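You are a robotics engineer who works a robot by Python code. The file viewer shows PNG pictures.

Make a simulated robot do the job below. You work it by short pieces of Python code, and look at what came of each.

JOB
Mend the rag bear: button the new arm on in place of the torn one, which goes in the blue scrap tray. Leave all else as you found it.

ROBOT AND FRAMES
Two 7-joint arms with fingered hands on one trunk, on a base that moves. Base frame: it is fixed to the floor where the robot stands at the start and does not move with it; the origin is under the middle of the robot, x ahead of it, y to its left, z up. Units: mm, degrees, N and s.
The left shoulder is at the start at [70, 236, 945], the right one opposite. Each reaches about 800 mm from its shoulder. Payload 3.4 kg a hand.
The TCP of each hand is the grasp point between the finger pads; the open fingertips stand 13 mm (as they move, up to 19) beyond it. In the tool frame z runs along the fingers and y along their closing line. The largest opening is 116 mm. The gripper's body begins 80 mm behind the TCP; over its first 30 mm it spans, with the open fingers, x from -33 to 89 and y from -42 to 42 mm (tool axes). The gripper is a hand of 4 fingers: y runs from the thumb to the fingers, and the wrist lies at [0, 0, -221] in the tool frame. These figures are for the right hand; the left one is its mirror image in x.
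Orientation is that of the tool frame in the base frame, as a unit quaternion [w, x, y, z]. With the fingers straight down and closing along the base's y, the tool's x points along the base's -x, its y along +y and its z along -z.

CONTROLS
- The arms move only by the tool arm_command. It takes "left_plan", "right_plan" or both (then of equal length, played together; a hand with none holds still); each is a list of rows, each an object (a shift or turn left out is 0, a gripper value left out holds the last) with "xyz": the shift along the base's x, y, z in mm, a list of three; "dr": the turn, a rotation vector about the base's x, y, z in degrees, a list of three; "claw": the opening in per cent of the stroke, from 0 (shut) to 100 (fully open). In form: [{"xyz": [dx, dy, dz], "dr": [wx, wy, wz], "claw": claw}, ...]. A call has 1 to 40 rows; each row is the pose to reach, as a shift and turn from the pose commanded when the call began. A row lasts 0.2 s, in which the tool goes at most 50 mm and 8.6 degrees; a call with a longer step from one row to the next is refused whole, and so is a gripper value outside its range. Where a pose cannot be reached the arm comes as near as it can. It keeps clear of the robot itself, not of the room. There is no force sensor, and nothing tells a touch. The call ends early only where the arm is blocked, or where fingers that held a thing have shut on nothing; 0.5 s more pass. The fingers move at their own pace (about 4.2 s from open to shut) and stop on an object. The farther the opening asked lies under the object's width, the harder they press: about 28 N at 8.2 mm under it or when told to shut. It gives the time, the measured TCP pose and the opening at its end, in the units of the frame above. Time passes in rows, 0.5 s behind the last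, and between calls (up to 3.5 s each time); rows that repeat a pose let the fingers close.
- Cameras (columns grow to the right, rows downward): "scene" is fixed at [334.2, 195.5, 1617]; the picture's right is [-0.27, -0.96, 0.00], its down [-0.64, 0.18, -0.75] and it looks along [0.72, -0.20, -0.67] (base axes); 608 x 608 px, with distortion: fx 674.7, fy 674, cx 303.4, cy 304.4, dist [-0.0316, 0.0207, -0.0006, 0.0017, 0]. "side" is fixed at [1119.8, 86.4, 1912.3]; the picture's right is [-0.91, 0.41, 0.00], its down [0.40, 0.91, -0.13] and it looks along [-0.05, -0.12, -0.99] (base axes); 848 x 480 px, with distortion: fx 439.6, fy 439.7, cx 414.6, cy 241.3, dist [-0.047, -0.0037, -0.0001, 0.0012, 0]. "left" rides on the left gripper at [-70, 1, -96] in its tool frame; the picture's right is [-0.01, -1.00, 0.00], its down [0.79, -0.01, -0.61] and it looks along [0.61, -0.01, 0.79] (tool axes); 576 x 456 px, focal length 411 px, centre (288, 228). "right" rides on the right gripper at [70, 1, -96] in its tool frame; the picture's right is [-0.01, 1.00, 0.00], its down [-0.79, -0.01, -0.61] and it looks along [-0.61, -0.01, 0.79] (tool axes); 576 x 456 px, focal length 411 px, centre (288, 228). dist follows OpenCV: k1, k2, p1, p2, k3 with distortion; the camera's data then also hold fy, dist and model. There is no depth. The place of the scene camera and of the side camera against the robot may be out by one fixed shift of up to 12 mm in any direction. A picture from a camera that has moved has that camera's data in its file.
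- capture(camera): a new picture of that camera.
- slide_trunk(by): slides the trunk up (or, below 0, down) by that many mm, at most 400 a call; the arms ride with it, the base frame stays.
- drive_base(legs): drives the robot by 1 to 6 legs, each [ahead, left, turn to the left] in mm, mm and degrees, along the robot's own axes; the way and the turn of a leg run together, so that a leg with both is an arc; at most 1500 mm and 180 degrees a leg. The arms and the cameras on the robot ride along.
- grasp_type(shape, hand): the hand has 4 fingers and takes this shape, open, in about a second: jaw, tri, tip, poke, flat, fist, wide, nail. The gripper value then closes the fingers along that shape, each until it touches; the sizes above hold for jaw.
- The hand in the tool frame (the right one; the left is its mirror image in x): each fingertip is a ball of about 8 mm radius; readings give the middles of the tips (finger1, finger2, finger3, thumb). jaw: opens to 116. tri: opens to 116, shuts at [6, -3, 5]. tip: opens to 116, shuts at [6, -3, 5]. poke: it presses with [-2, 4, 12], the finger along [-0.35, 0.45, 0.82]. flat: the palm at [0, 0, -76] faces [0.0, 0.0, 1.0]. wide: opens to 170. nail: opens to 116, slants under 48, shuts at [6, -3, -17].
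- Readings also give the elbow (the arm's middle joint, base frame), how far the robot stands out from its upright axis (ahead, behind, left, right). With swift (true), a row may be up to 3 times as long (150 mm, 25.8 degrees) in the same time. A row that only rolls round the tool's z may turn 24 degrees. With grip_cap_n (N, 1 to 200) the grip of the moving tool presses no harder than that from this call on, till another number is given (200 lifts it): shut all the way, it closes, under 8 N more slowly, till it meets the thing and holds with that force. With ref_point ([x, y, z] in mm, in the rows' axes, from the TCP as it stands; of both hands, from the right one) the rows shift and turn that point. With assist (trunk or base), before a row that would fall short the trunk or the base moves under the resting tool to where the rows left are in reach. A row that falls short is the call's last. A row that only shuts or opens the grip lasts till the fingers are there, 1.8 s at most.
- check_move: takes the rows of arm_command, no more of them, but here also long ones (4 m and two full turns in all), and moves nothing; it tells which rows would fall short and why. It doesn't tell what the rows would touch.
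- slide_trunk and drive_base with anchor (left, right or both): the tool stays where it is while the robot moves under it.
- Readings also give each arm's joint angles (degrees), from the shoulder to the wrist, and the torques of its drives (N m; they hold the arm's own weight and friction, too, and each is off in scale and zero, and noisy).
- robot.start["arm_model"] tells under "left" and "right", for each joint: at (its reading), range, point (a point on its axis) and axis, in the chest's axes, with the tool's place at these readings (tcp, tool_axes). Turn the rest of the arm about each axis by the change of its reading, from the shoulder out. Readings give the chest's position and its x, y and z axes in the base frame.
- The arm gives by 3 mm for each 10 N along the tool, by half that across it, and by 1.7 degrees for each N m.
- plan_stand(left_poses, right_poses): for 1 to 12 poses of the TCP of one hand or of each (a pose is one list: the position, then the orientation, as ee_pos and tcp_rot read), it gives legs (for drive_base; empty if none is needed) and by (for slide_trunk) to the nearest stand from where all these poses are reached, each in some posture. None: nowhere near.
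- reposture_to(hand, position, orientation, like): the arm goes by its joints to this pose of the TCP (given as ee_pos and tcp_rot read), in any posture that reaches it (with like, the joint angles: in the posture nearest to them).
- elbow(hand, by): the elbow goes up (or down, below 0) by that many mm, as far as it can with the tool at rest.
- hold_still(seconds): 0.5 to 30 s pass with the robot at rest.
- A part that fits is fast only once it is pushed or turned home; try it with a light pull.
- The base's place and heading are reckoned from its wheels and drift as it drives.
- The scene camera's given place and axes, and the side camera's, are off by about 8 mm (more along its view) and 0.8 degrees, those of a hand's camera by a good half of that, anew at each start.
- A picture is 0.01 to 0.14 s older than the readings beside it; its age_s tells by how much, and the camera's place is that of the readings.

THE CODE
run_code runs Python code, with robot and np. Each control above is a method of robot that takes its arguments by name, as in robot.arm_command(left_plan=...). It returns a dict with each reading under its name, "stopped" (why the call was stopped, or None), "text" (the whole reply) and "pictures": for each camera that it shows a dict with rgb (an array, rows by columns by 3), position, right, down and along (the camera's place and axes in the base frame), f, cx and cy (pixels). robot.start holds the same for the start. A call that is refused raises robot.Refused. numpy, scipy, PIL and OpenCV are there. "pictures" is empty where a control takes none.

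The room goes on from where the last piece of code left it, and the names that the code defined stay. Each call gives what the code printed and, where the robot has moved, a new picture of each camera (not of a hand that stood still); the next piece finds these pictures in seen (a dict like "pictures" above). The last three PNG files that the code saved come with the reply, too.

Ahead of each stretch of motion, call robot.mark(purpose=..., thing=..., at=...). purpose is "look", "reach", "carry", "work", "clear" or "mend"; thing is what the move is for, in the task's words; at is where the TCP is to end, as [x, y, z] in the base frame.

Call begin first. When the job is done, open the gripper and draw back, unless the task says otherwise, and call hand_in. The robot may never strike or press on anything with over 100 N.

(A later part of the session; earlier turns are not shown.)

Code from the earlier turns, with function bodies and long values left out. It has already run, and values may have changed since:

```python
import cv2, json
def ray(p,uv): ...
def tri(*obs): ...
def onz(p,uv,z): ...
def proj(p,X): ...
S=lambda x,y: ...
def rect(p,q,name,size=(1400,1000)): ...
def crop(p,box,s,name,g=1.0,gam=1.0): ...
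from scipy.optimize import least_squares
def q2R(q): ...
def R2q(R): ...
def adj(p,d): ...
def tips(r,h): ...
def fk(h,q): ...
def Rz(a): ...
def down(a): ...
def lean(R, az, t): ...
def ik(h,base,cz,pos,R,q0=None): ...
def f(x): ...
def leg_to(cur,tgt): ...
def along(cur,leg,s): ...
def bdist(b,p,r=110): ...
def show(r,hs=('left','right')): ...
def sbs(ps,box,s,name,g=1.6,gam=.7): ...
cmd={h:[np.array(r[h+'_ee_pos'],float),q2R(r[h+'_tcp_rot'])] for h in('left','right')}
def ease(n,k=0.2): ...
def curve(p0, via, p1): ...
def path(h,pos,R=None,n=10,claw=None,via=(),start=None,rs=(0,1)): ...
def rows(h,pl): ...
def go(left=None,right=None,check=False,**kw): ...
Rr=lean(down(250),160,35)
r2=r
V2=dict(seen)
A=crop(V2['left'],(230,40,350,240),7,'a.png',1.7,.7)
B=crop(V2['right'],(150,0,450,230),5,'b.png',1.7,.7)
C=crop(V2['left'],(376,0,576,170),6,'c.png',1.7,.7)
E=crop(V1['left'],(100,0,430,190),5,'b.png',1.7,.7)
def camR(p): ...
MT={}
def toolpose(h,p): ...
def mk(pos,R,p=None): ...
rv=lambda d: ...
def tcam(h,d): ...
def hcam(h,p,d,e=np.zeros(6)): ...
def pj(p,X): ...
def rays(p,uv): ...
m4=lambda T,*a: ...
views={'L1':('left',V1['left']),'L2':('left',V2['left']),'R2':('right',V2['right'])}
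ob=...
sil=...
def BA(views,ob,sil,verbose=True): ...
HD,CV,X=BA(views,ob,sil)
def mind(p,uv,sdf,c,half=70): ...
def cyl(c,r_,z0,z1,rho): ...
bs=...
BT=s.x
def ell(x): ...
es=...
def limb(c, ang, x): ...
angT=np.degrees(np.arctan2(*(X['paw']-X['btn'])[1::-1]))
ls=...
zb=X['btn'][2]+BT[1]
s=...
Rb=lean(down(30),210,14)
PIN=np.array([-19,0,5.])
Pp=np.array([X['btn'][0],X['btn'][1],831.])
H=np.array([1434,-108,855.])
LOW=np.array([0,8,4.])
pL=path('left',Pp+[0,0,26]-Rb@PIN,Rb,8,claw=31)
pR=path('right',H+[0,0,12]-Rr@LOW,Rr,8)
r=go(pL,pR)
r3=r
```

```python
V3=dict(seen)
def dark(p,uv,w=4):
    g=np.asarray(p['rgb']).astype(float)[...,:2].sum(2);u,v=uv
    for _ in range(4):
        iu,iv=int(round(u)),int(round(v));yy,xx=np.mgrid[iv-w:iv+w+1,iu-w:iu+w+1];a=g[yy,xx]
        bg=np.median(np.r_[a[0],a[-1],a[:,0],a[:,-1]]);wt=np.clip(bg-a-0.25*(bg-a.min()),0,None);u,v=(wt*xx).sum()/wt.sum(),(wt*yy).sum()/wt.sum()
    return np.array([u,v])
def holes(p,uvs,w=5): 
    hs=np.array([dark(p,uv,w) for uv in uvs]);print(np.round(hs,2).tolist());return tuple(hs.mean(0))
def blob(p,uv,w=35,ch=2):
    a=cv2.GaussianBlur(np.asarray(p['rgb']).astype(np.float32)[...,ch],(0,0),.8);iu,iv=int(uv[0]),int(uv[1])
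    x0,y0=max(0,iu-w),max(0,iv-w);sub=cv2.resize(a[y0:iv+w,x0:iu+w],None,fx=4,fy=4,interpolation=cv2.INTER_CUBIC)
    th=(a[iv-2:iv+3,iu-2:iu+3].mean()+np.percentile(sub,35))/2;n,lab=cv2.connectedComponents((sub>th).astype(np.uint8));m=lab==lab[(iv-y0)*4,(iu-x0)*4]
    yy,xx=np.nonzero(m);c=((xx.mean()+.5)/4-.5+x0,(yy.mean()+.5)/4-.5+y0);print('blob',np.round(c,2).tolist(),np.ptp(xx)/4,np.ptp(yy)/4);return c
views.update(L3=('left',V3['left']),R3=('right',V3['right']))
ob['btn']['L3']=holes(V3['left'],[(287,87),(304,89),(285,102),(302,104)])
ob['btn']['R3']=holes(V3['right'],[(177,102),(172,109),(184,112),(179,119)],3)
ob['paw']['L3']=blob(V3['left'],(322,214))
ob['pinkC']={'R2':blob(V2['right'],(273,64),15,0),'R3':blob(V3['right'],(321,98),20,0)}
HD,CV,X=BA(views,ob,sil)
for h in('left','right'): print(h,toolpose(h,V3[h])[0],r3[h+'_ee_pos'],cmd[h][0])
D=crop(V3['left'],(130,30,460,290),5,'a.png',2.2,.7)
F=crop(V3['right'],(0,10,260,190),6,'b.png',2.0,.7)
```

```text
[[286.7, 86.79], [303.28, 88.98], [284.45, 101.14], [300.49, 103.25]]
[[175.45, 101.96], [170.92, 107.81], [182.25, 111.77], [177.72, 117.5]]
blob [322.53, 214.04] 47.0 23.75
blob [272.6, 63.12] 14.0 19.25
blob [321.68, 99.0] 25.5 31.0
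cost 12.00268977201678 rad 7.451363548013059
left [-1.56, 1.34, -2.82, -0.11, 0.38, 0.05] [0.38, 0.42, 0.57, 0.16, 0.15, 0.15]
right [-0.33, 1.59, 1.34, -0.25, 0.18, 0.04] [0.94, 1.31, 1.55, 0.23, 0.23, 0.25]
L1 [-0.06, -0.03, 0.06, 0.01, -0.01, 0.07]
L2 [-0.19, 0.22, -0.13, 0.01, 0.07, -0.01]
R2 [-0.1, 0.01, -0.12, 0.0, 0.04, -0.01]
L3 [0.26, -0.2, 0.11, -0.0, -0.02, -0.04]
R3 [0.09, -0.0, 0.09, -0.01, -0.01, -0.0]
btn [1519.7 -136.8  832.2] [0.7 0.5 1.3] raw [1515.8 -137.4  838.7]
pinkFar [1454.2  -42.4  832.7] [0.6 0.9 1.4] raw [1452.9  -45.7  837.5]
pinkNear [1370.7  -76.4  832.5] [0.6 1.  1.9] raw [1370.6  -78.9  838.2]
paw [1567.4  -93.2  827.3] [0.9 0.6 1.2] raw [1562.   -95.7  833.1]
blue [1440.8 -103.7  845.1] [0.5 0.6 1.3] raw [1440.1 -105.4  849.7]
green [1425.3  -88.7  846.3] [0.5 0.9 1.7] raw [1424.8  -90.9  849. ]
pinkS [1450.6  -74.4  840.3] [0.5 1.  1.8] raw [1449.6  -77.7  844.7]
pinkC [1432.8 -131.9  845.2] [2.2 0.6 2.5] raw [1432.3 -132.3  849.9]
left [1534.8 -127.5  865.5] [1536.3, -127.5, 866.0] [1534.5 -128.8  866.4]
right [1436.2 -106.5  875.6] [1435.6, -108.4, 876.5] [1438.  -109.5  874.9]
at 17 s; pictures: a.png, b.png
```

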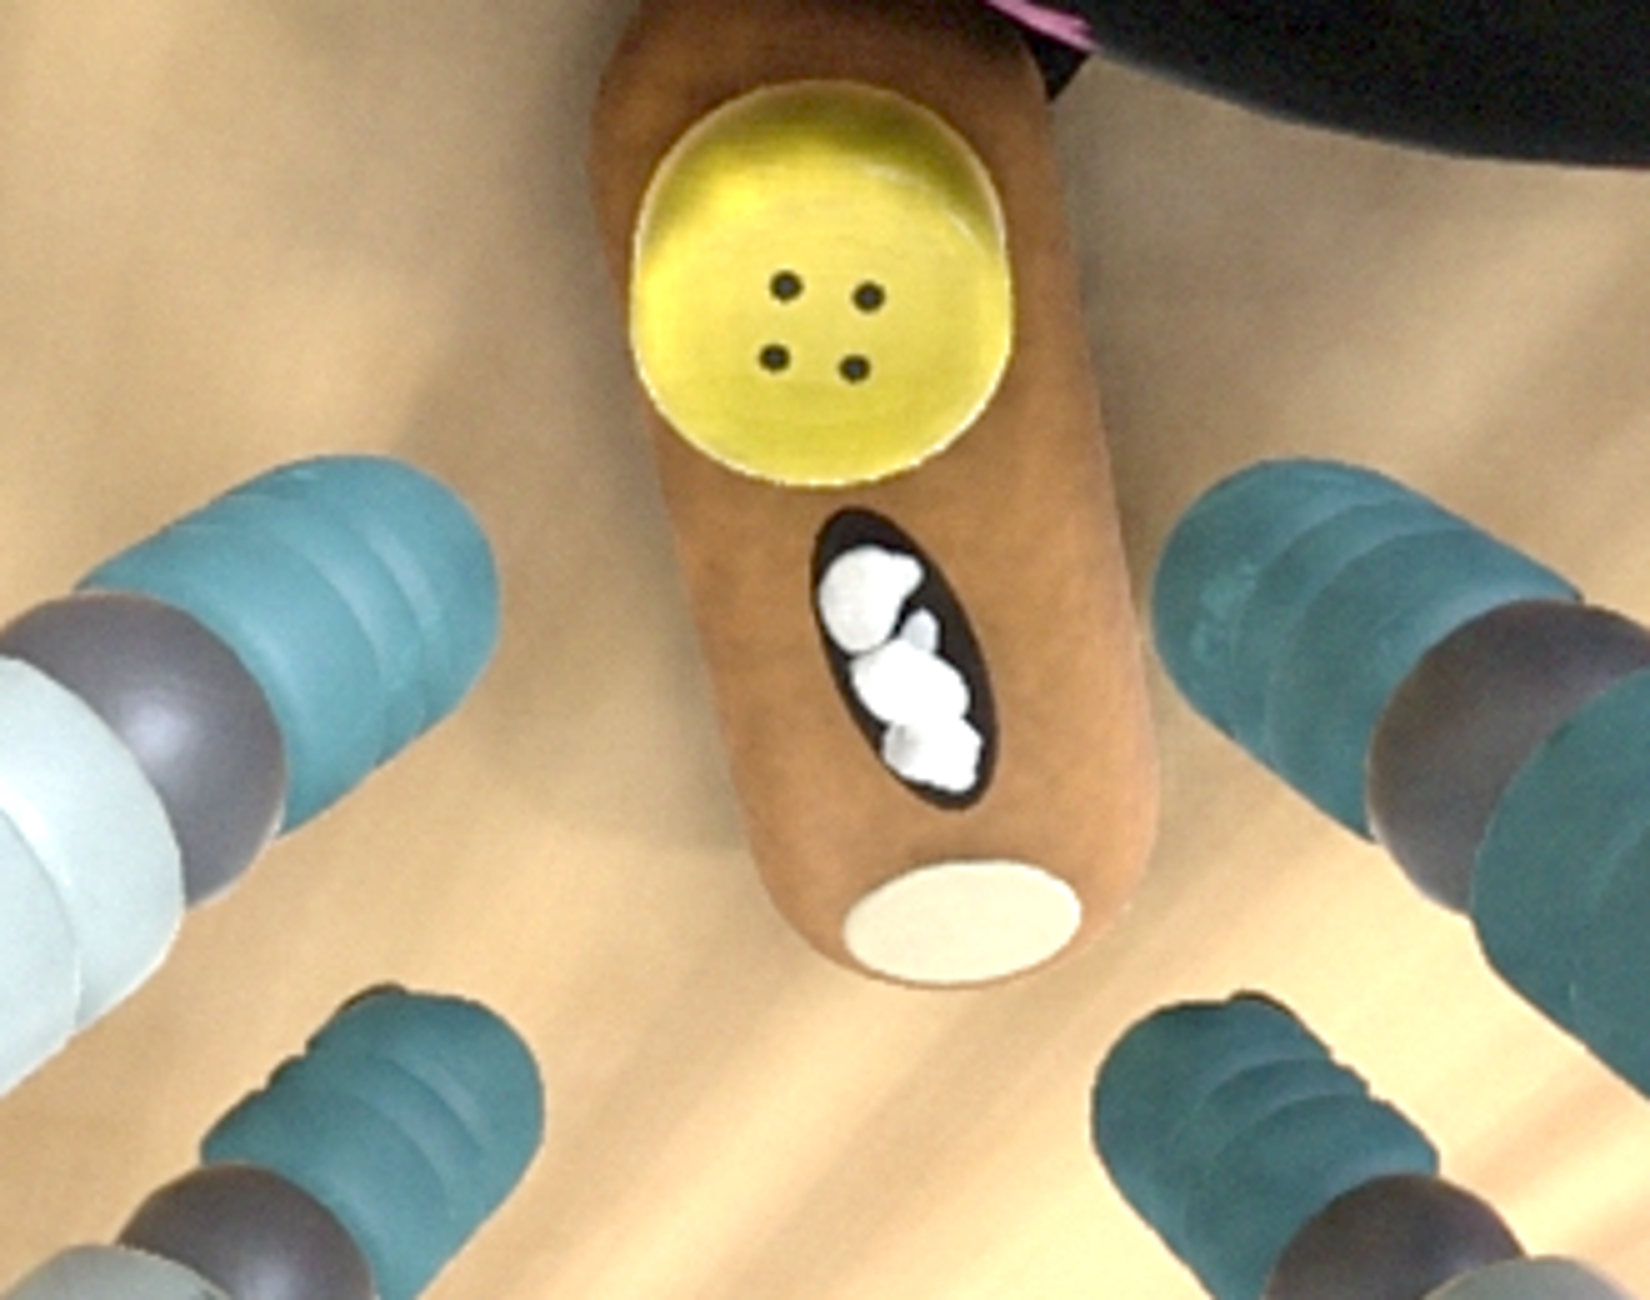

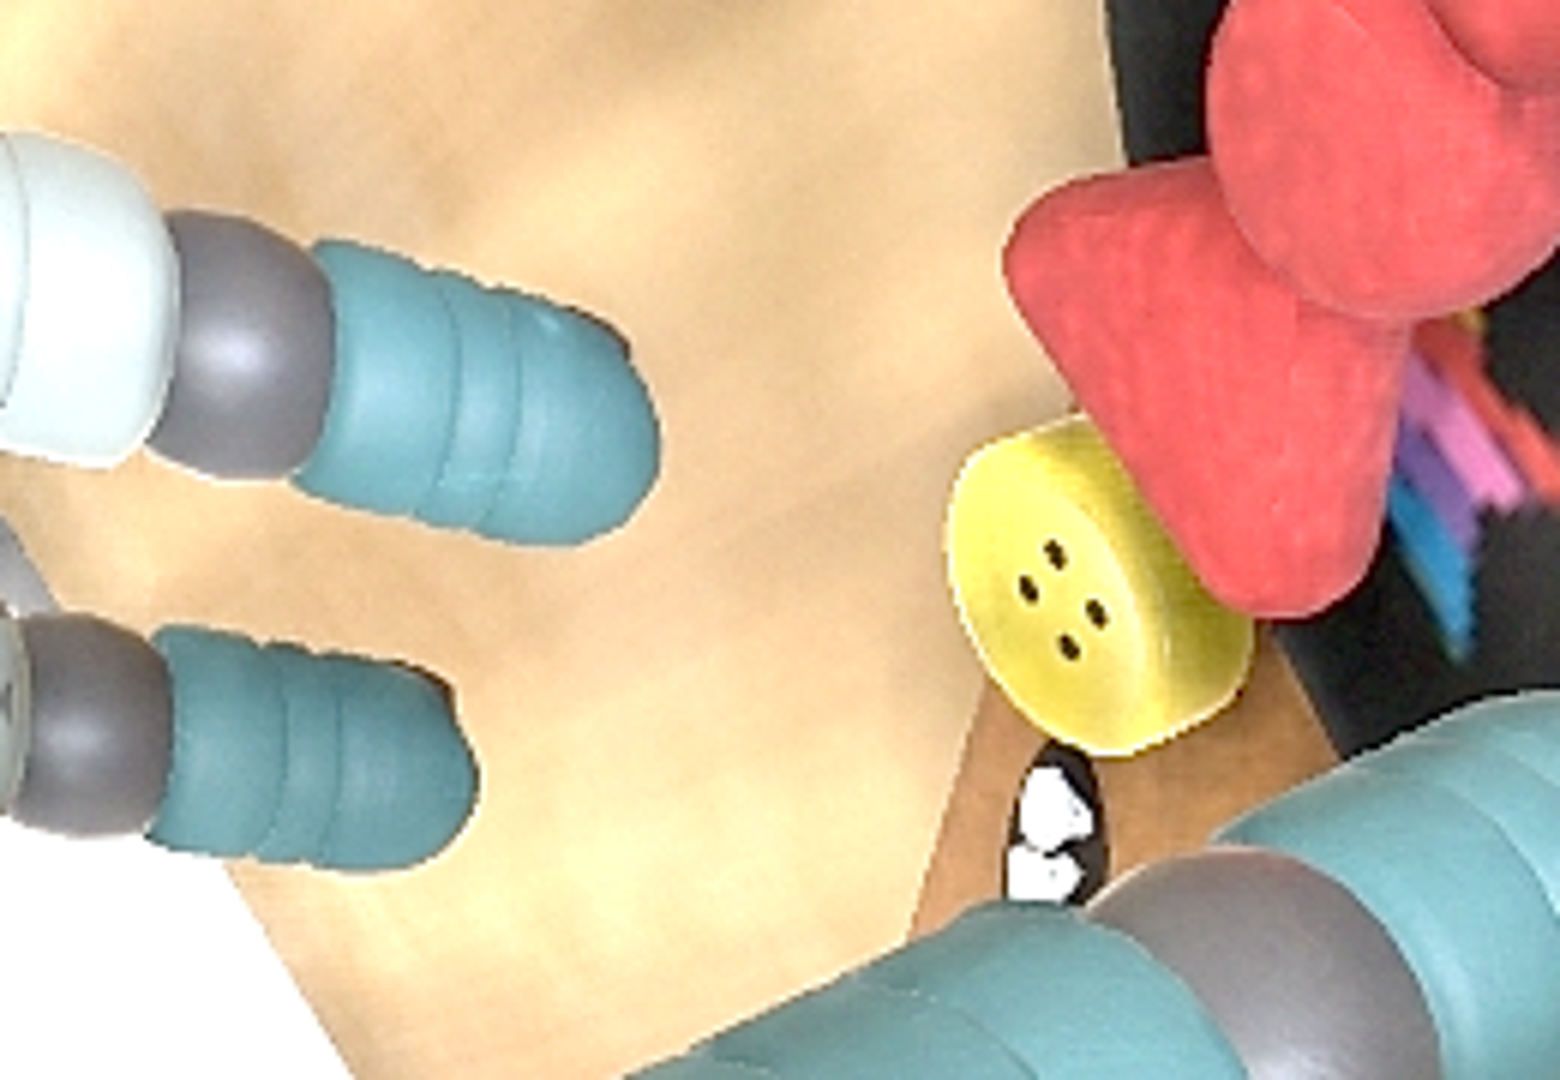

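```python
def rebase(h,p,r):
    t,R=toolpose(h,p);cmd[h][0]=0.7*t+0.3*np.array(r[h+'_ee_pos'])
for h in('left','right'): rebase(h,V3[h],r3)
PIN=np.array([-19,0,4.3]);Pp=np.array([X['btn'][0],X['btn'][1],829.5]);H=np.array([1434,-108,853.3])
pL=path('left',Pp-Rb@PIN,Rb,6)
pR=path('right',H+[0.9,-0.3,-4.2]-Rr@LOW,Rr,6)
robot.mark(purpose='reach',thing='yellow button of the torn arm; other hand steadies the bear',at=(Pp-Rb@PIN).round(1).tolist())
r=go(pL,pR);r4=r
```

```text
t 19.1 stopped None base [1140.9, 394.6, -79.9] chest [1142.4, 391.3, 1053.5]
left [1534.1, -129.4, 837.6] [-0.032, 0.959, 0.257, 0.115] w 36.1 
  q [99.9, 31.0, -109.0, 59.5, -85.1, 92.5, -133.4] 
  tau [14.17, -0.71, 3.56, -2.31, -0.06, 0.07, 0.1] 
  tips [[-18.9, 26.1, 3.6], [19.0, 26.5, 3.9], [19.3, -26.6, 4.0], [-18.0, -25.5, 4.6]]
right [1439.1, -110.5, 858.0] [0.171, -0.545, 0.782, -0.249] w 0.2 
  q [88.2, -7.1, -90.1, 60.0, -97.2, 54.4, 9.2] 
  tau [10.59, 0.0, 3.85, 0.2, 0.0, -0.09, 0.05] 
  tips [[18.2, 6.8, 3.3], [-18.9, 5.8, 4.0], [-19.1, -6.1, 3.8], [19.0, -4.7, 3.6]]
left err [-0.7 -1.3 -0.7] [-0.03, 0.32, 0.02]
right err [ 0.2 -0.7  1. ] [-0.27, -0.08, -0.32]
at 19 s; pictures: scene, right, left, side
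```

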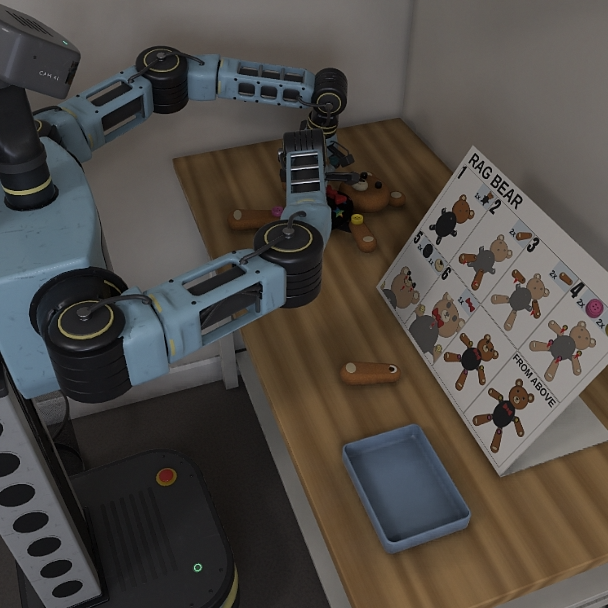

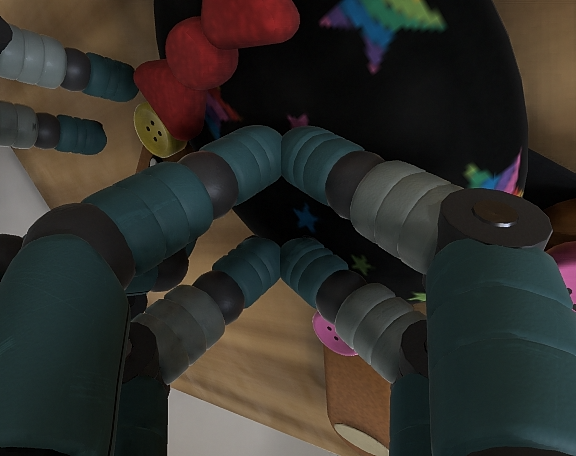

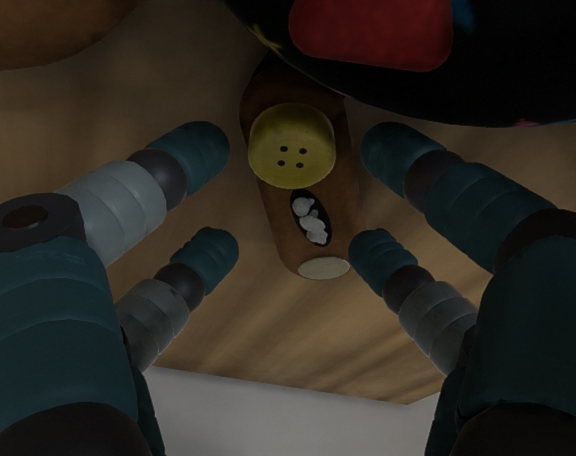

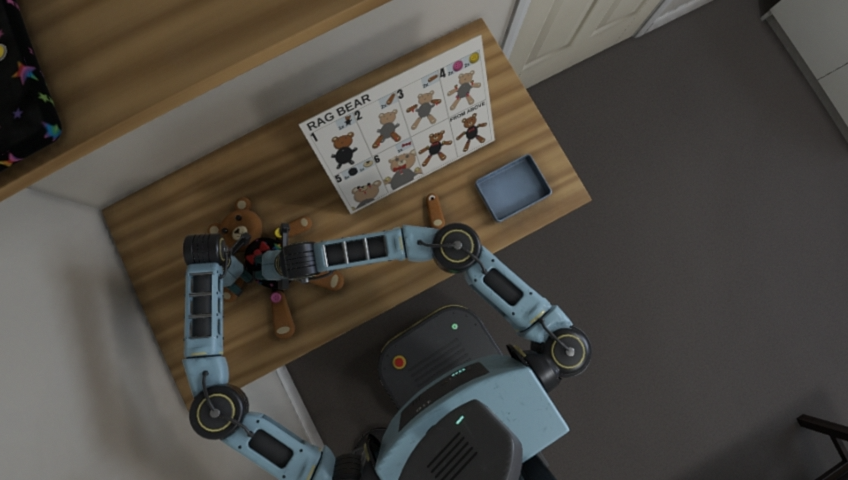

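```python
V4=dict(seen)
views.update(L4=('left',V4['left']),R4=('right',V4['right']))
ob['btn']['L4']=holes(V4['left'],[(284,149),(303,151),(281,163),(300,165)])
ob['btn']['R4']=holes(V4['right'],[(152,123),(148,129),(158,134),(154,140)],3)
ob['paw']['L4']=blob(V4['left'],(323,268),30)
ob['blue']['R4']=blob(V4['right'],(307,218),18,2)
ob['green']['R4']=blob(V4['right'],(363,264),12,1)
HD,CV,X=BA(views,ob,sil)
for h in('left','right'): print(h,toolpose(h,V4[h])[0],r4[h+'_ee_pos'],cmd[h][0])
def rel(cv,h,Xw):
    T=tcam(h,HD[h]);return T['position']+camR(T)@camR(cv).T@(np.array(Xw)-cv['position'])
bt=rel(CV['L4'],'left',X['btn']);print('btn in tool',bt,'world offset from pinch',Rb@(bt-PIN))
def force(h,ra,rb):
    q=np.array(rb[h+'_joint angles']);J=np.stack([(fk(h,q+np.eye(7)[i]*.01)[0]-fk(h,q)[0])/np.radians(.01)/1000 for i in range(7)],1)
    J=np.array(rb['chest axes']).T@J;w=1/np.array([.5,.35,.3,.25,.1,.1,.1])
    return -np.linalg.lstsq(J.T*w[:,None],(np.array(rb[h+'_joint torques'])-ra[h+'_joint torques'])*w,rcond=None)[0]
print('F right',force('right',r3,r4),'F left',force('left',r3,r4))
D=crop(V4['left'],(130,30,460,290),5,'a.png',2.4,.7)
F=crop(V4['right'],(0,10,260,190),6,'b.png',2.0,.7)
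```

```text
[[283.4, 148.47], [302.48, 150.69], [280.86, 162.71], [299.24, 164.88]]
[[151.97, 122.53], [147.73, 128.41], [159.26, 132.94], [154.88, 138.64]]
blob [324.12, 268.29] 52.25 22.25
blob [305.6, 217.97] 22.75 26.5
blob [360.88, 264.22] 18.25 19.0
cost 15.601189923536115 rad 7.456827380116849
left [-1.45, 1.31, -2.84, -0.11, 0.33, 0.06] [0.37, 0.39, 0.56, 0.15, 0.14, 0.14]
right [-0.59, 0.58, 1.88, -0.43, 0.21, 0.03] [0.85, 1.01, 0.98, 0.2, 0.2, 0.23]
L1 [-0.11, 0.01, 0.07, 0.02, 0.01, 0.06]
L2 [-0.18, 0.1, -0.17, 0.0, 0.07, 0.01]
R2 [-0.26, -0.01, -0.17, -0.01, 0.04, -0.0]
L3 [0.22, -0.36, -0.03, -0.02, -0.01, -0.02]
R3 [-0.14, -0.04, -0.14, 0.01, 0.02, 0.0]
L4 [0.05, 0.24, 0.16, 0.0, -0.0, -0.04]
R4 [0.42, 0.05, 0.28, 0.0, -0.0, -0.02]
btn [1519.7 -136.9  832. ] [0.6 0.4 1. ] raw [1516.  -137.4  837.5]
pinkFar [1454.2  -42.7  832.8] [0.6 0.7 1. ] raw [1452.9  -45.7  837.5]
pinkNear [1370.8  -76.7  833.2] [0.6 0.8 1.4] raw [1370.6  -78.9  838.2]
paw [1567.5  -93.2  826.9] [0.8 0.6 0.9] raw [1563.   -95.1  830.7]
blue [1440.8 -103.9  845.2] [0.5 0.6 1. ] raw [1440.  -105.1  848.7]
green [1425.   -88.2  845. ] [0.5 0.7 1. ] raw [1424.4  -89.8  847.3]
pinkS [1450.6  -74.4  840. ] [0.5 0.9 1.6] raw [1449.6  -77.7  844.7]
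pinkC [1433.9 -131.9  844.3] [1.6 0.6 2.2] raw [1432.3 -132.3  849.9]
left [1534.1 -127.7  837.3] [1534.1, -129.4, 837.6] [1534.8 -128.1  838.3]
right [1437.8 -110.2  857.9] [1439.1, -110.5, 858.0] [1438.9 -109.8  857. ]
btn in tool [-18.    1.    1.3] world offset from pinch [ 0.7 -0.7  3.2]
F right [-0.5 -0.3  4. ] F left [-0.2  0.  -0.3]
at 19 s; pictures: a.png, b.png
```

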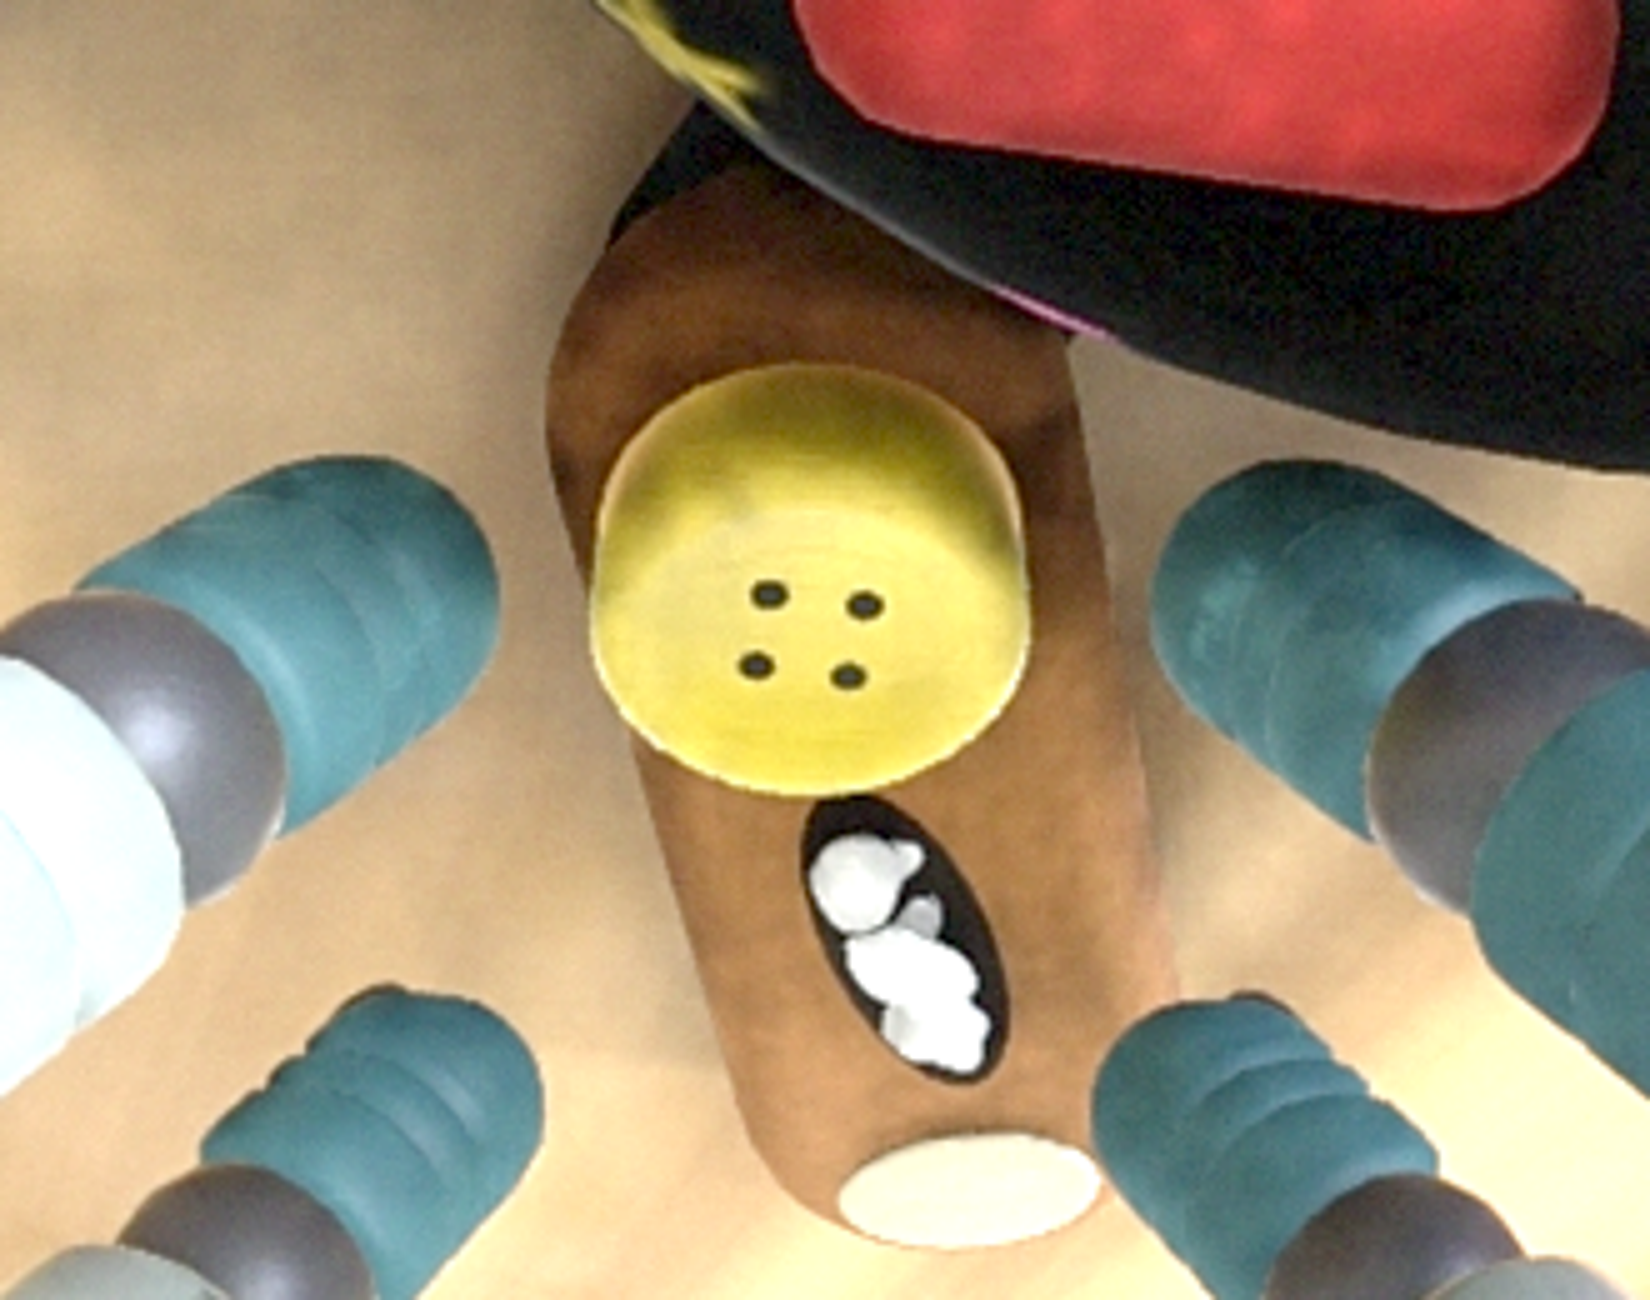

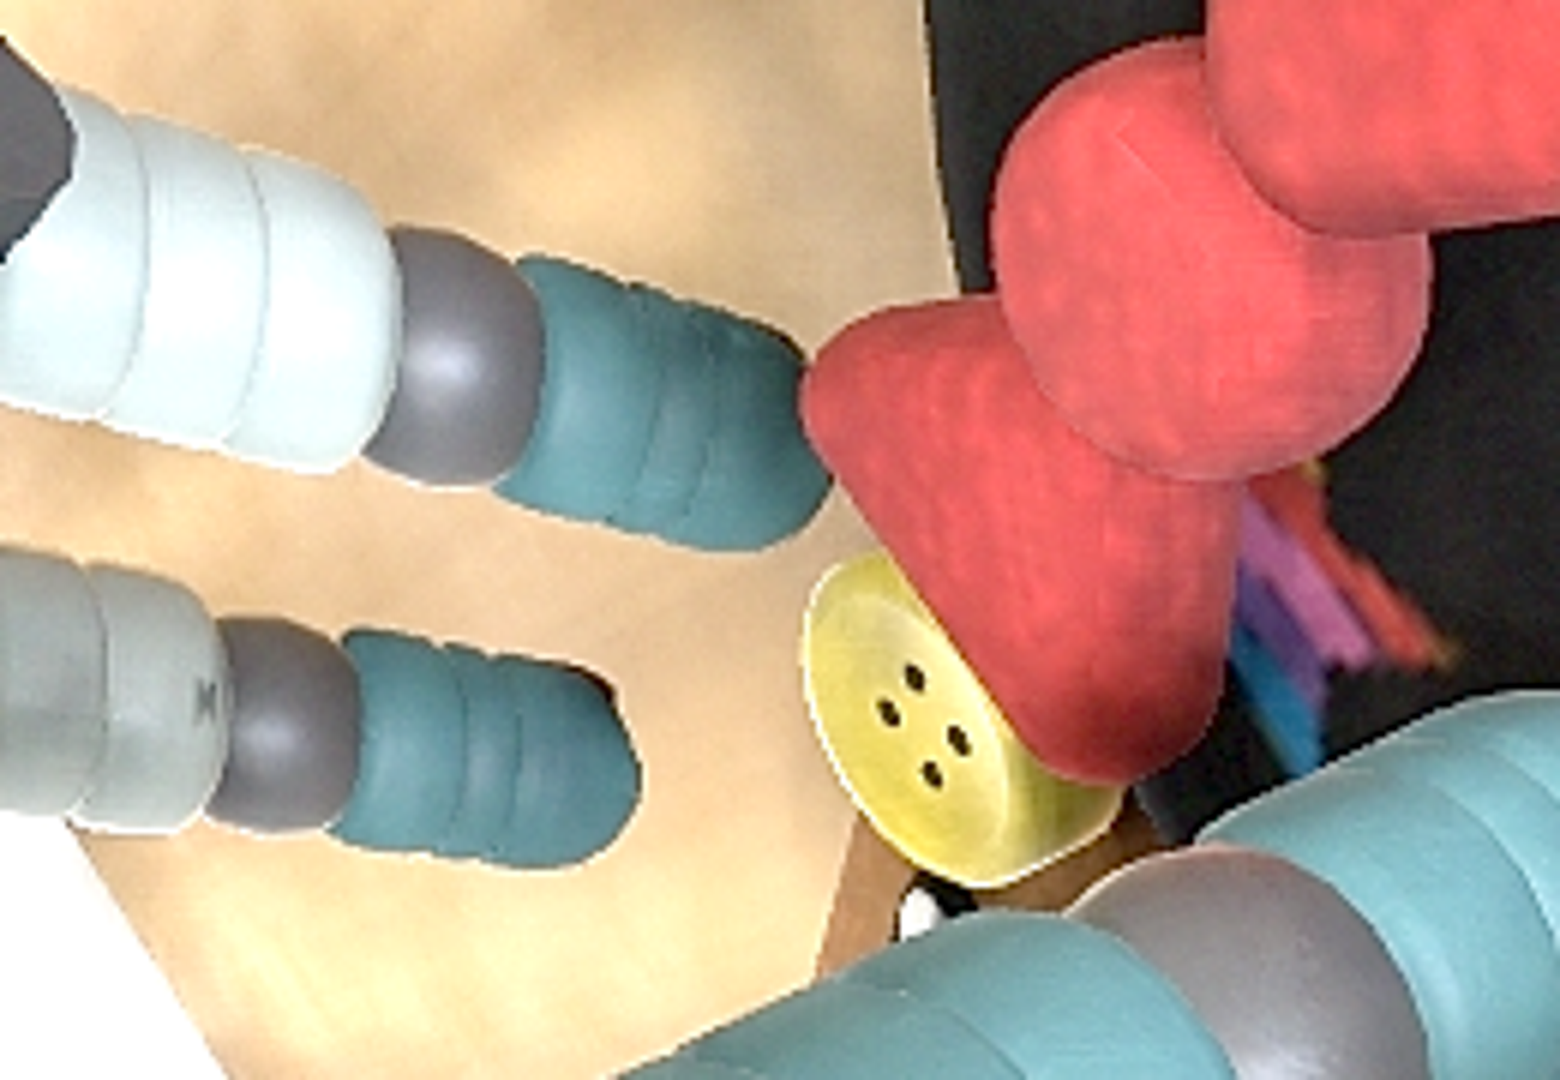

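```python
pl=cmd['left'][0]+[0.6,-0.7,0.3];pr=cmd['right'][0]+[0.6,-0.2,-4]
robot.mark(purpose='reach',thing='yellow button of the torn arm',at=pl.round(1).tolist())
r=go([(pl,Rb,10)]*7,path('right',pr,Rr,7));r5=r
print('F right',force('right',r3,r),'F left',force('left',r4,r))
```

```text
t 22.5 stopped None base [1140.9, 394.6, -79.9] chest [1143.1, 390.8, 1053.4]
left [1534.8, -131.4, 839.2] [-0.032, 0.959, 0.257, 0.116] w 17.3 
  q [99.9, 30.6, -109.0, 58.7, -85.1, 92.6, -133.8] 
  tau [15.75, -0.7, 4.03, -1.97, -0.15, 0.14, 0.17] 
  tips [[-18.9, 16.6, 3.7], [19.1, 5.1, 0.5], [18.9, -5.8, 0.3], [-18.9, -16.2, 3.6]]
right [1441.1, -110.8, 853.4] [0.172, -0.546, 0.782, -0.247] w 11.6 
  q [87.8, -7.4, -90.3, 59.5, -97.4, 53.9, 9.0] 
  tau [11.97, 0.15, 4.48, 0.3, 0.03, 0.13, 0.02] 
  tips [[18.9, 5.0, -1.4], [-18.7, 3.4, -0.5], [-19.2, -7.8, 2.3], [18.8, -8.2, 2.1]]
left err [-0.6 -2.6  0.6] [-0.0, 0.21, 0.02]
right err [ 1.6 -0.8  0.4] [-0.05, -0.01, -0.17]
F right [ 2.5 -1.7  0.9] F left [ 0.3 -0.  -2.5]
at 22 s; pictures: scene, right, left, side
```

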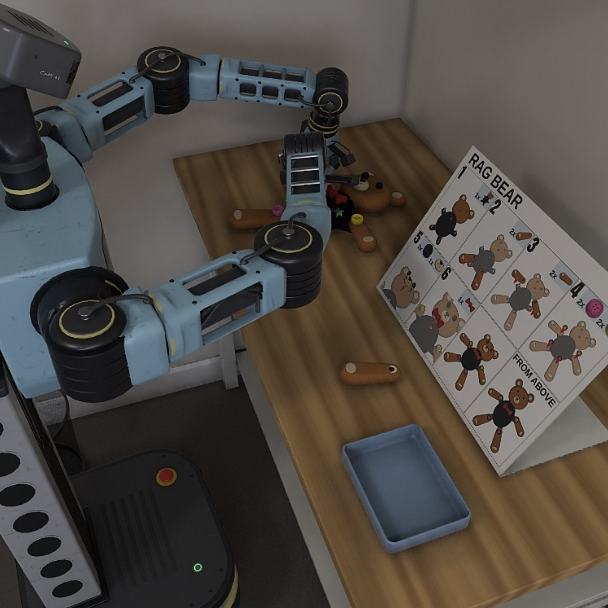

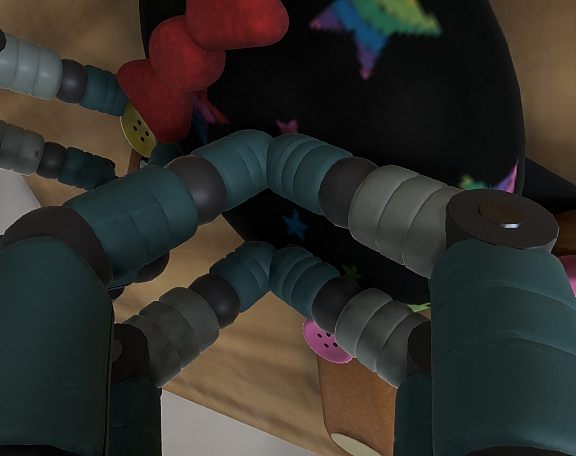

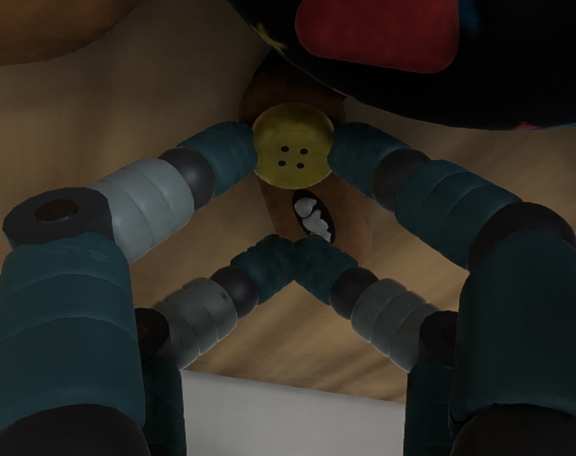

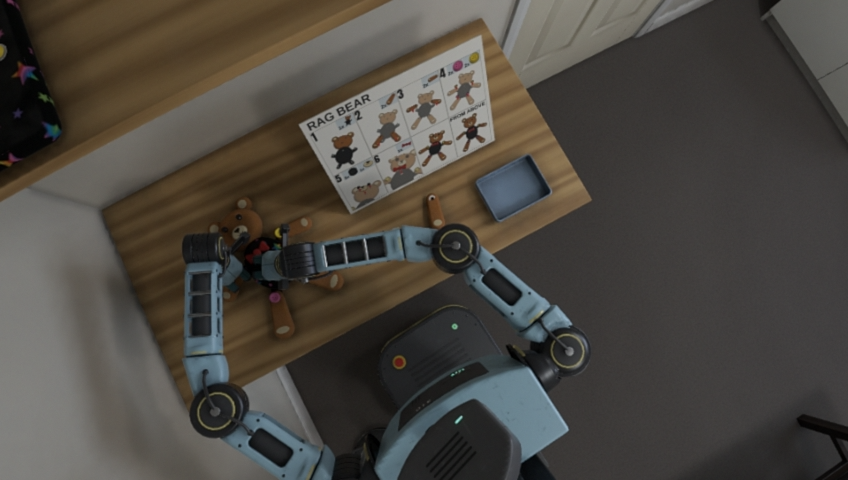

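```python
V5=dict(seen);Lgrip=cmd['left'][0].copy()
pl=cmd['left'][0]+[0,0,10]
robot.mark(purpose='work',thing='yellow button: pull it off its post',at=pl.round(1).tolist())
r=go(path('left',pl,Rb,6));r6=r;show(r,('right',))
print('F right',force('right',r3,r),'F left',force('left',r5,r))
```

```text
t 24.3 stopped None base [1140.9, 394.6, -79.9] chest [1142.8, 390.8, 1053.4]
left [1535.5, -130.9, 848.2] [-0.032, 0.959, 0.257, 0.117] w 16.7 
  q [100.7, 30.6, -108.7, 58.8, -85.0, 93.6, -133.9] 
  tau [17.75, -0.7, 5.07, -2.3, -0.18, 0.35, 0.11] 
  tips [[-18.9, 16.6, 3.7], [19.1, 5.1, 0.5], [18.9, -5.8, 0.3], [-18.9, -16.2, 3.6]]
left err [ 0.1 -2.1 -0.4] [0.03, 0.1, 0.01]
right err [ 0.5 -1.8  2.1] [-0.19, -0.25, -0.12]
t 24.3 stopped None base [1140.9, 394.6, -79.9] chest [1142.8, 390.8, 1053.4]
right [1440.0, -111.8, 855.1] [0.173, -0.546, 0.781, -0.249] w 13.0 
  q [87.9, -7.3, -90.2, 59.8, -97.3, 54.0, 9.1] 
  tau [10.84, -0.24, 3.75, -0.1, -0.02, 0.22, 0.05] 
  tips [[19.1, 1.3, -2.7], [-19.4, 1.4, -4.6], [-18.4, -7.8, 1.9], [18.8, -8.2, 2.1]]
F right [ 0.9 -0.8  3.8] F left [ 0.3 -0.3 -4.3]
at 24 s; pictures: scene, left, side
```

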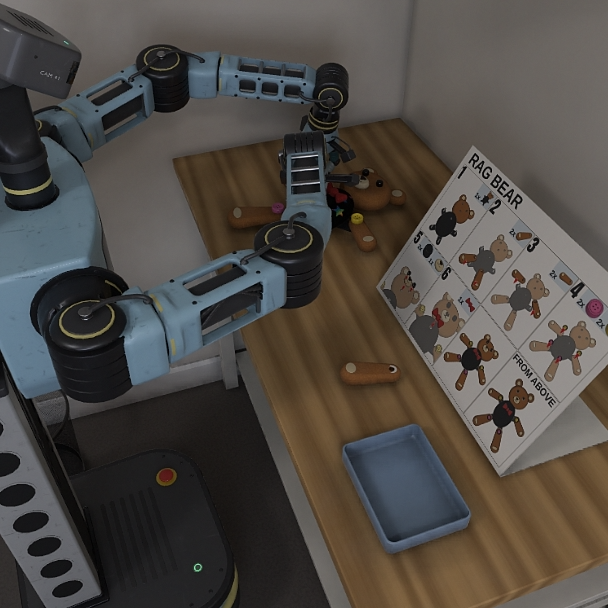

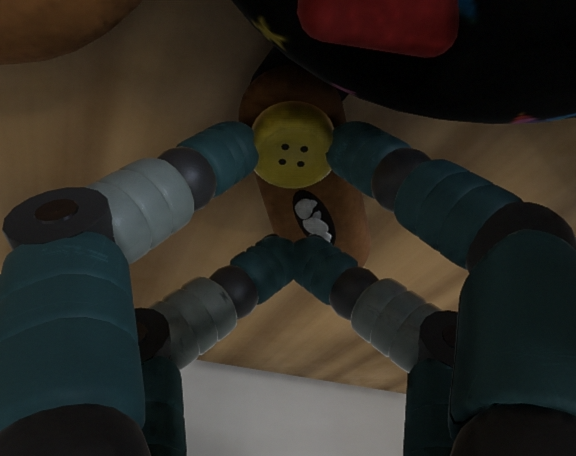

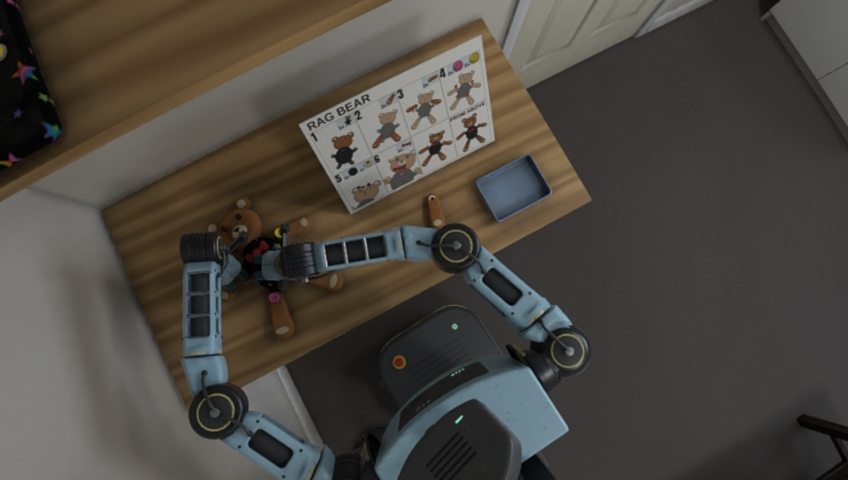

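```python
V6=dict(seen)
pr=cmd['right'][0]+[1.5,-0.5,-9]
robot.mark(purpose='work',thing='yellow button: hold the bear down to pull it off',at=pr.round(1).tolist())
r=go(None,path('right',pr,Rr,6));r7=r;show(r,('left',))
print('F right',force('right',r3,r),'F left',force('left',r5,r))
c=robot.capture(camera='left');p7=c['pictures']['left'];crop(p7,(130,0,460,290),4,'a.png',2.2,.7)
```

```text
t 25.8 stopped None base [1140.8, 394.6, -79.9] chest [1140.7, 394.4, 1054.1]
right [1440.5, -110.2, 852.6] [0.172, -0.545, 0.781, -0.25] w 8.6 
  q [87.4, -7.8, -90.4, 58.8, -97.4, 53.6, 8.5] 
  tau [5.43, -1.56, 0.86, 0.06, 0.21, 0.64, 0.02] 
  tips [[19.1, 2.3, -1.0], [-19.3, 2.8, -1.7], [-18.3, -9.8, 4.0], [18.7, -10.2, 4.2]]
left err [-1.4 -1.   2.7] [-0.13, 0.17, 0.11]
right err [-0.5  0.3  8.6] [-0.33, -0.25, -0.25]
t 25.8 stopped None base [1140.8, 394.6, -79.9] chest [1140.7, 394.4, 1054.1]
left [1534.0, -129.8, 851.3] [-0.031, 0.959, 0.258, 0.116] w 16.7 
  q [100.7, 30.4, -108.6, 58.2, -84.8, 93.7, -134.3] 
  tau [13.97, -0.88, 3.3, -2.67, -0.09, 0.09, 0.14] 
  tips [[-18.9, 16.6, 3.7], [19.1, 5.1, 0.5], [18.9, -5.8, 0.3], [-18.9, -16.2, 3.6]]
F right [-4.3  0.2 14.7] F left [-0.6  0.   2.8]
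at 26 s; pictures: scene, right, side, a.png
```

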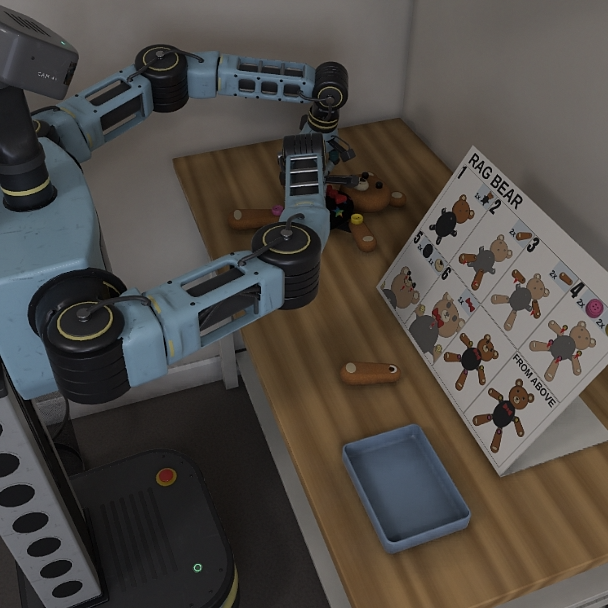

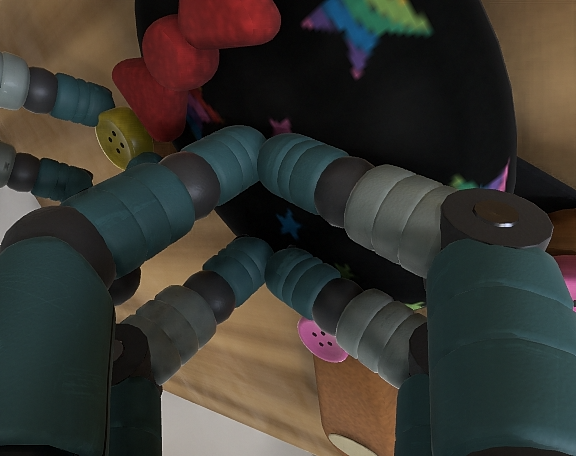

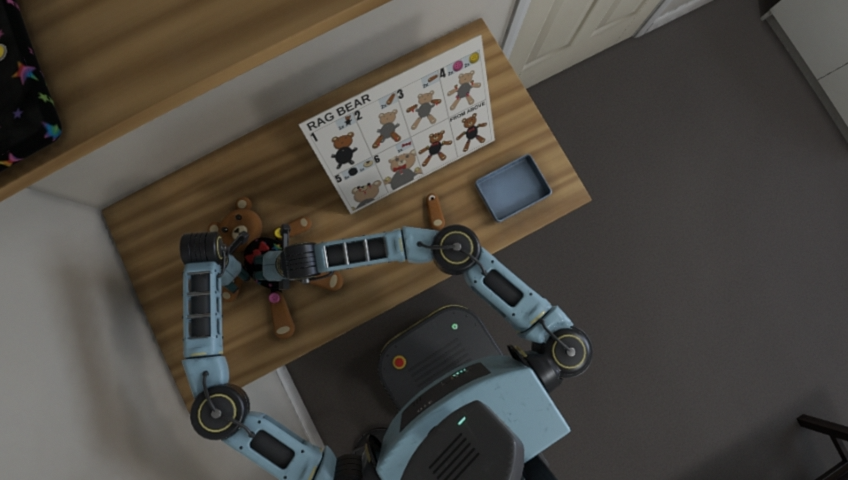

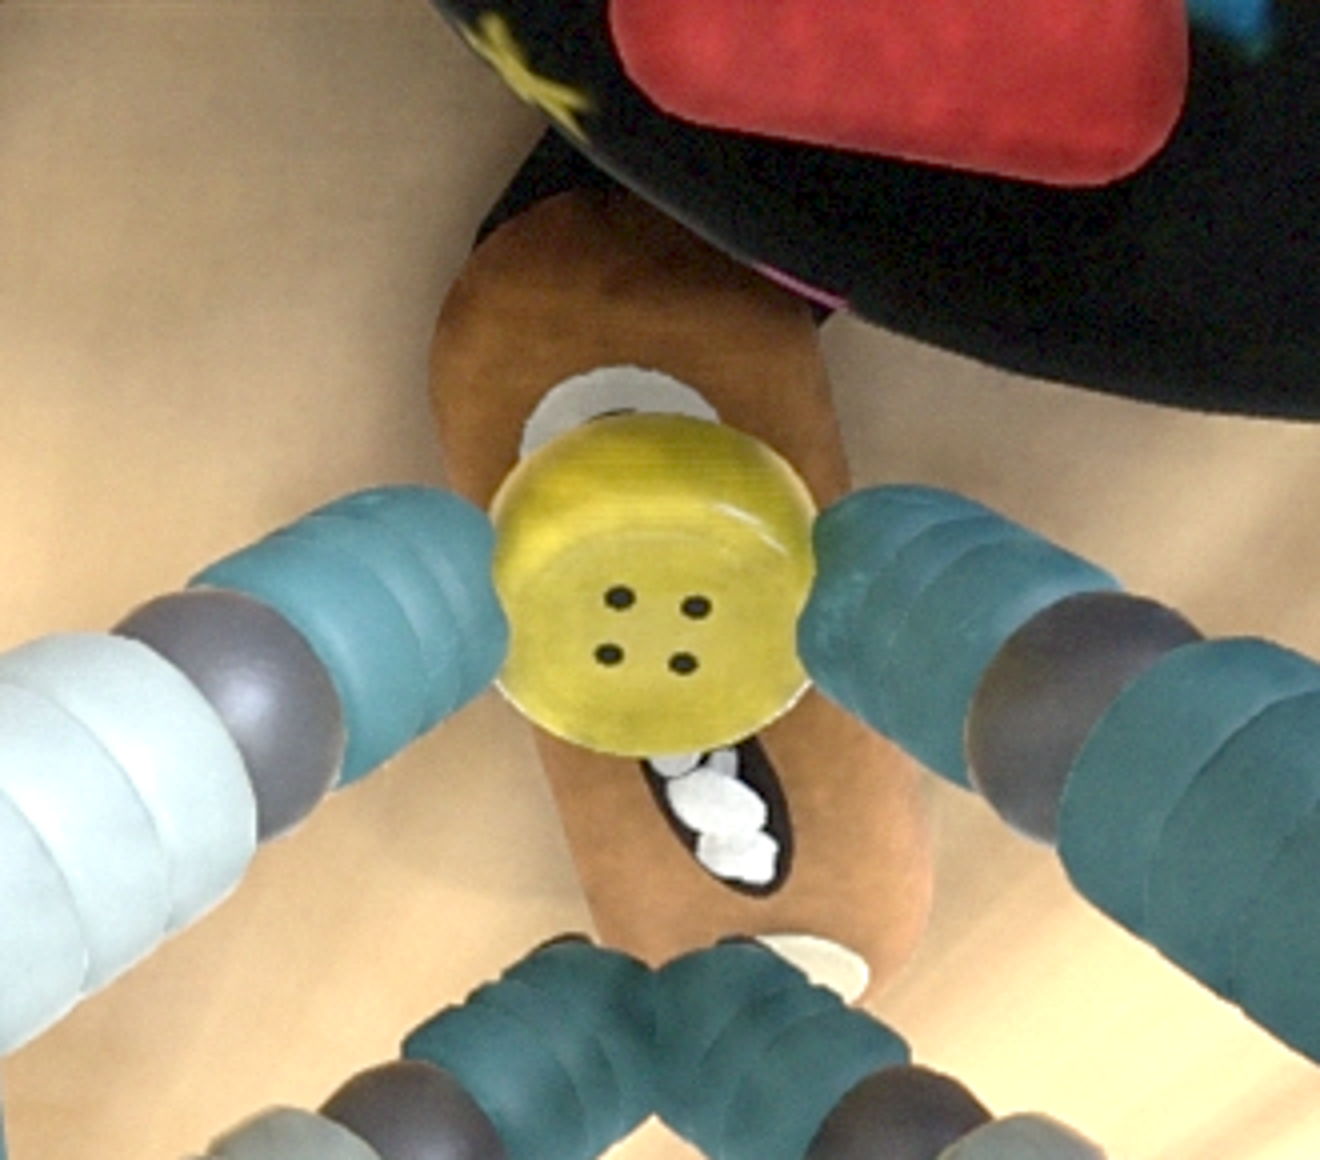

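```python
def edgepts(p,a,b,n=12,w=6):
    im=np.asarray(p['rgb']).astype(np.float32);g=cv2.GaussianBlur(im[...,2],(0,0),.9);out=[]
    for t in np.linspace(0,1,n):
        u=int(round(a[0]+(b[0]-a[0])*t));v=int(round(a[1]+(b[1]-a[1])*t));col=g[v-w:v+w+1,u];d=np.abs(np.diff(col));k=int(np.clip(d.argmax(),1,len(d)-2))
        o=(d[k-1]-d[k+1])/(2*(d[k-1]-2*d[k]+d[k+1])-1e-9);out.append((u,v-w+k+.5+o))
    return np.array(out)
front=[('L1',(85,202),(160,208)),('L2',(345,415),(425,366)),('L3',(410,374),(432,362)),('L4',(412,403),(430,396)),('R2',(240,328),(340,342)),('R3',(195,376),(385,440)),('R4',(175,393),(330,452))]
far=[('L2',(170,358),(330,417)),('L3',(185,338),(398,376)),('L4',(165,368),(400,403))]
fe=[(v,edgepts(CV[v],a,b)) for v,a,b in front];fa=[(v,edgepts(CV[v],a,b)) for v,a,b in far]
def f(x):
    out=[]
    for L_,an in((fe,x[3]),(fa,x[3]+90)):
        d=Rz(an)[:,0]
        for v,uv in L_:
            n=np.cross(x[:3]-CV[v]['position'],d);n/=np.linalg.norm(n);out.append(rays(CV[v],uv)@n*411)
    return np.concatenate(out)
s=least_squares(f,[1757,136,803,5],loss='soft_l1');print(s.x,np.round(s.fun.reshape(-1,12).mean(1),2))
# wood grain check
def ortho(cv,z,x0,x1,y0,y1,res=1.):
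    xx,yy=np.meshgrid(np.arange(x0,x1,res),np.arange(y1,y0,-res));uv=pj(cv,np.stack([xx,yy,np.full_like(xx,z)],-1)).astype(np.float32)
    return cv2.remap(np.asarray(cv['rgb']),uv[...,0],uv[...,1],cv2.INTER_CUBIC)
def hp(a):
    a=np.log(a.astype(np.float32).sum(2)+1);return cv2.GaussianBlur(a,(0,0),1.5)-cv2.GaussianBlur(a,(0,0),6)
for a_,b_,box in(('L1','L2',(1590,1650,-55,10)),('L1','R2',(1505,1560,10,70)),('L1','R3',(1505,1560,10,70))):
    zs=np.arange(792,814,.5);cs=[np.corrcoef(hp(ortho(CV[a_],z,*box)).ravel(),hp(ortho(CV[b_],z,*box)).ravel())[0,1] for z in zs];print(a_,b_,zs[np.argmax(cs)],max(cs))
```

```text
[1763.3  142.1  799.9    5.5] [ 0.5 -0.1 -0.1  0.4 -0.3  0.3 -0.9  0.1  0.2 -0.5]
L1 L2 801.5 0.9808705328770091
L1 R2 813.5 0.11657954069883708
L1 R3 800.0 0.8188644901170306
at 26 s; pictures: none, as the robot has not moved
```

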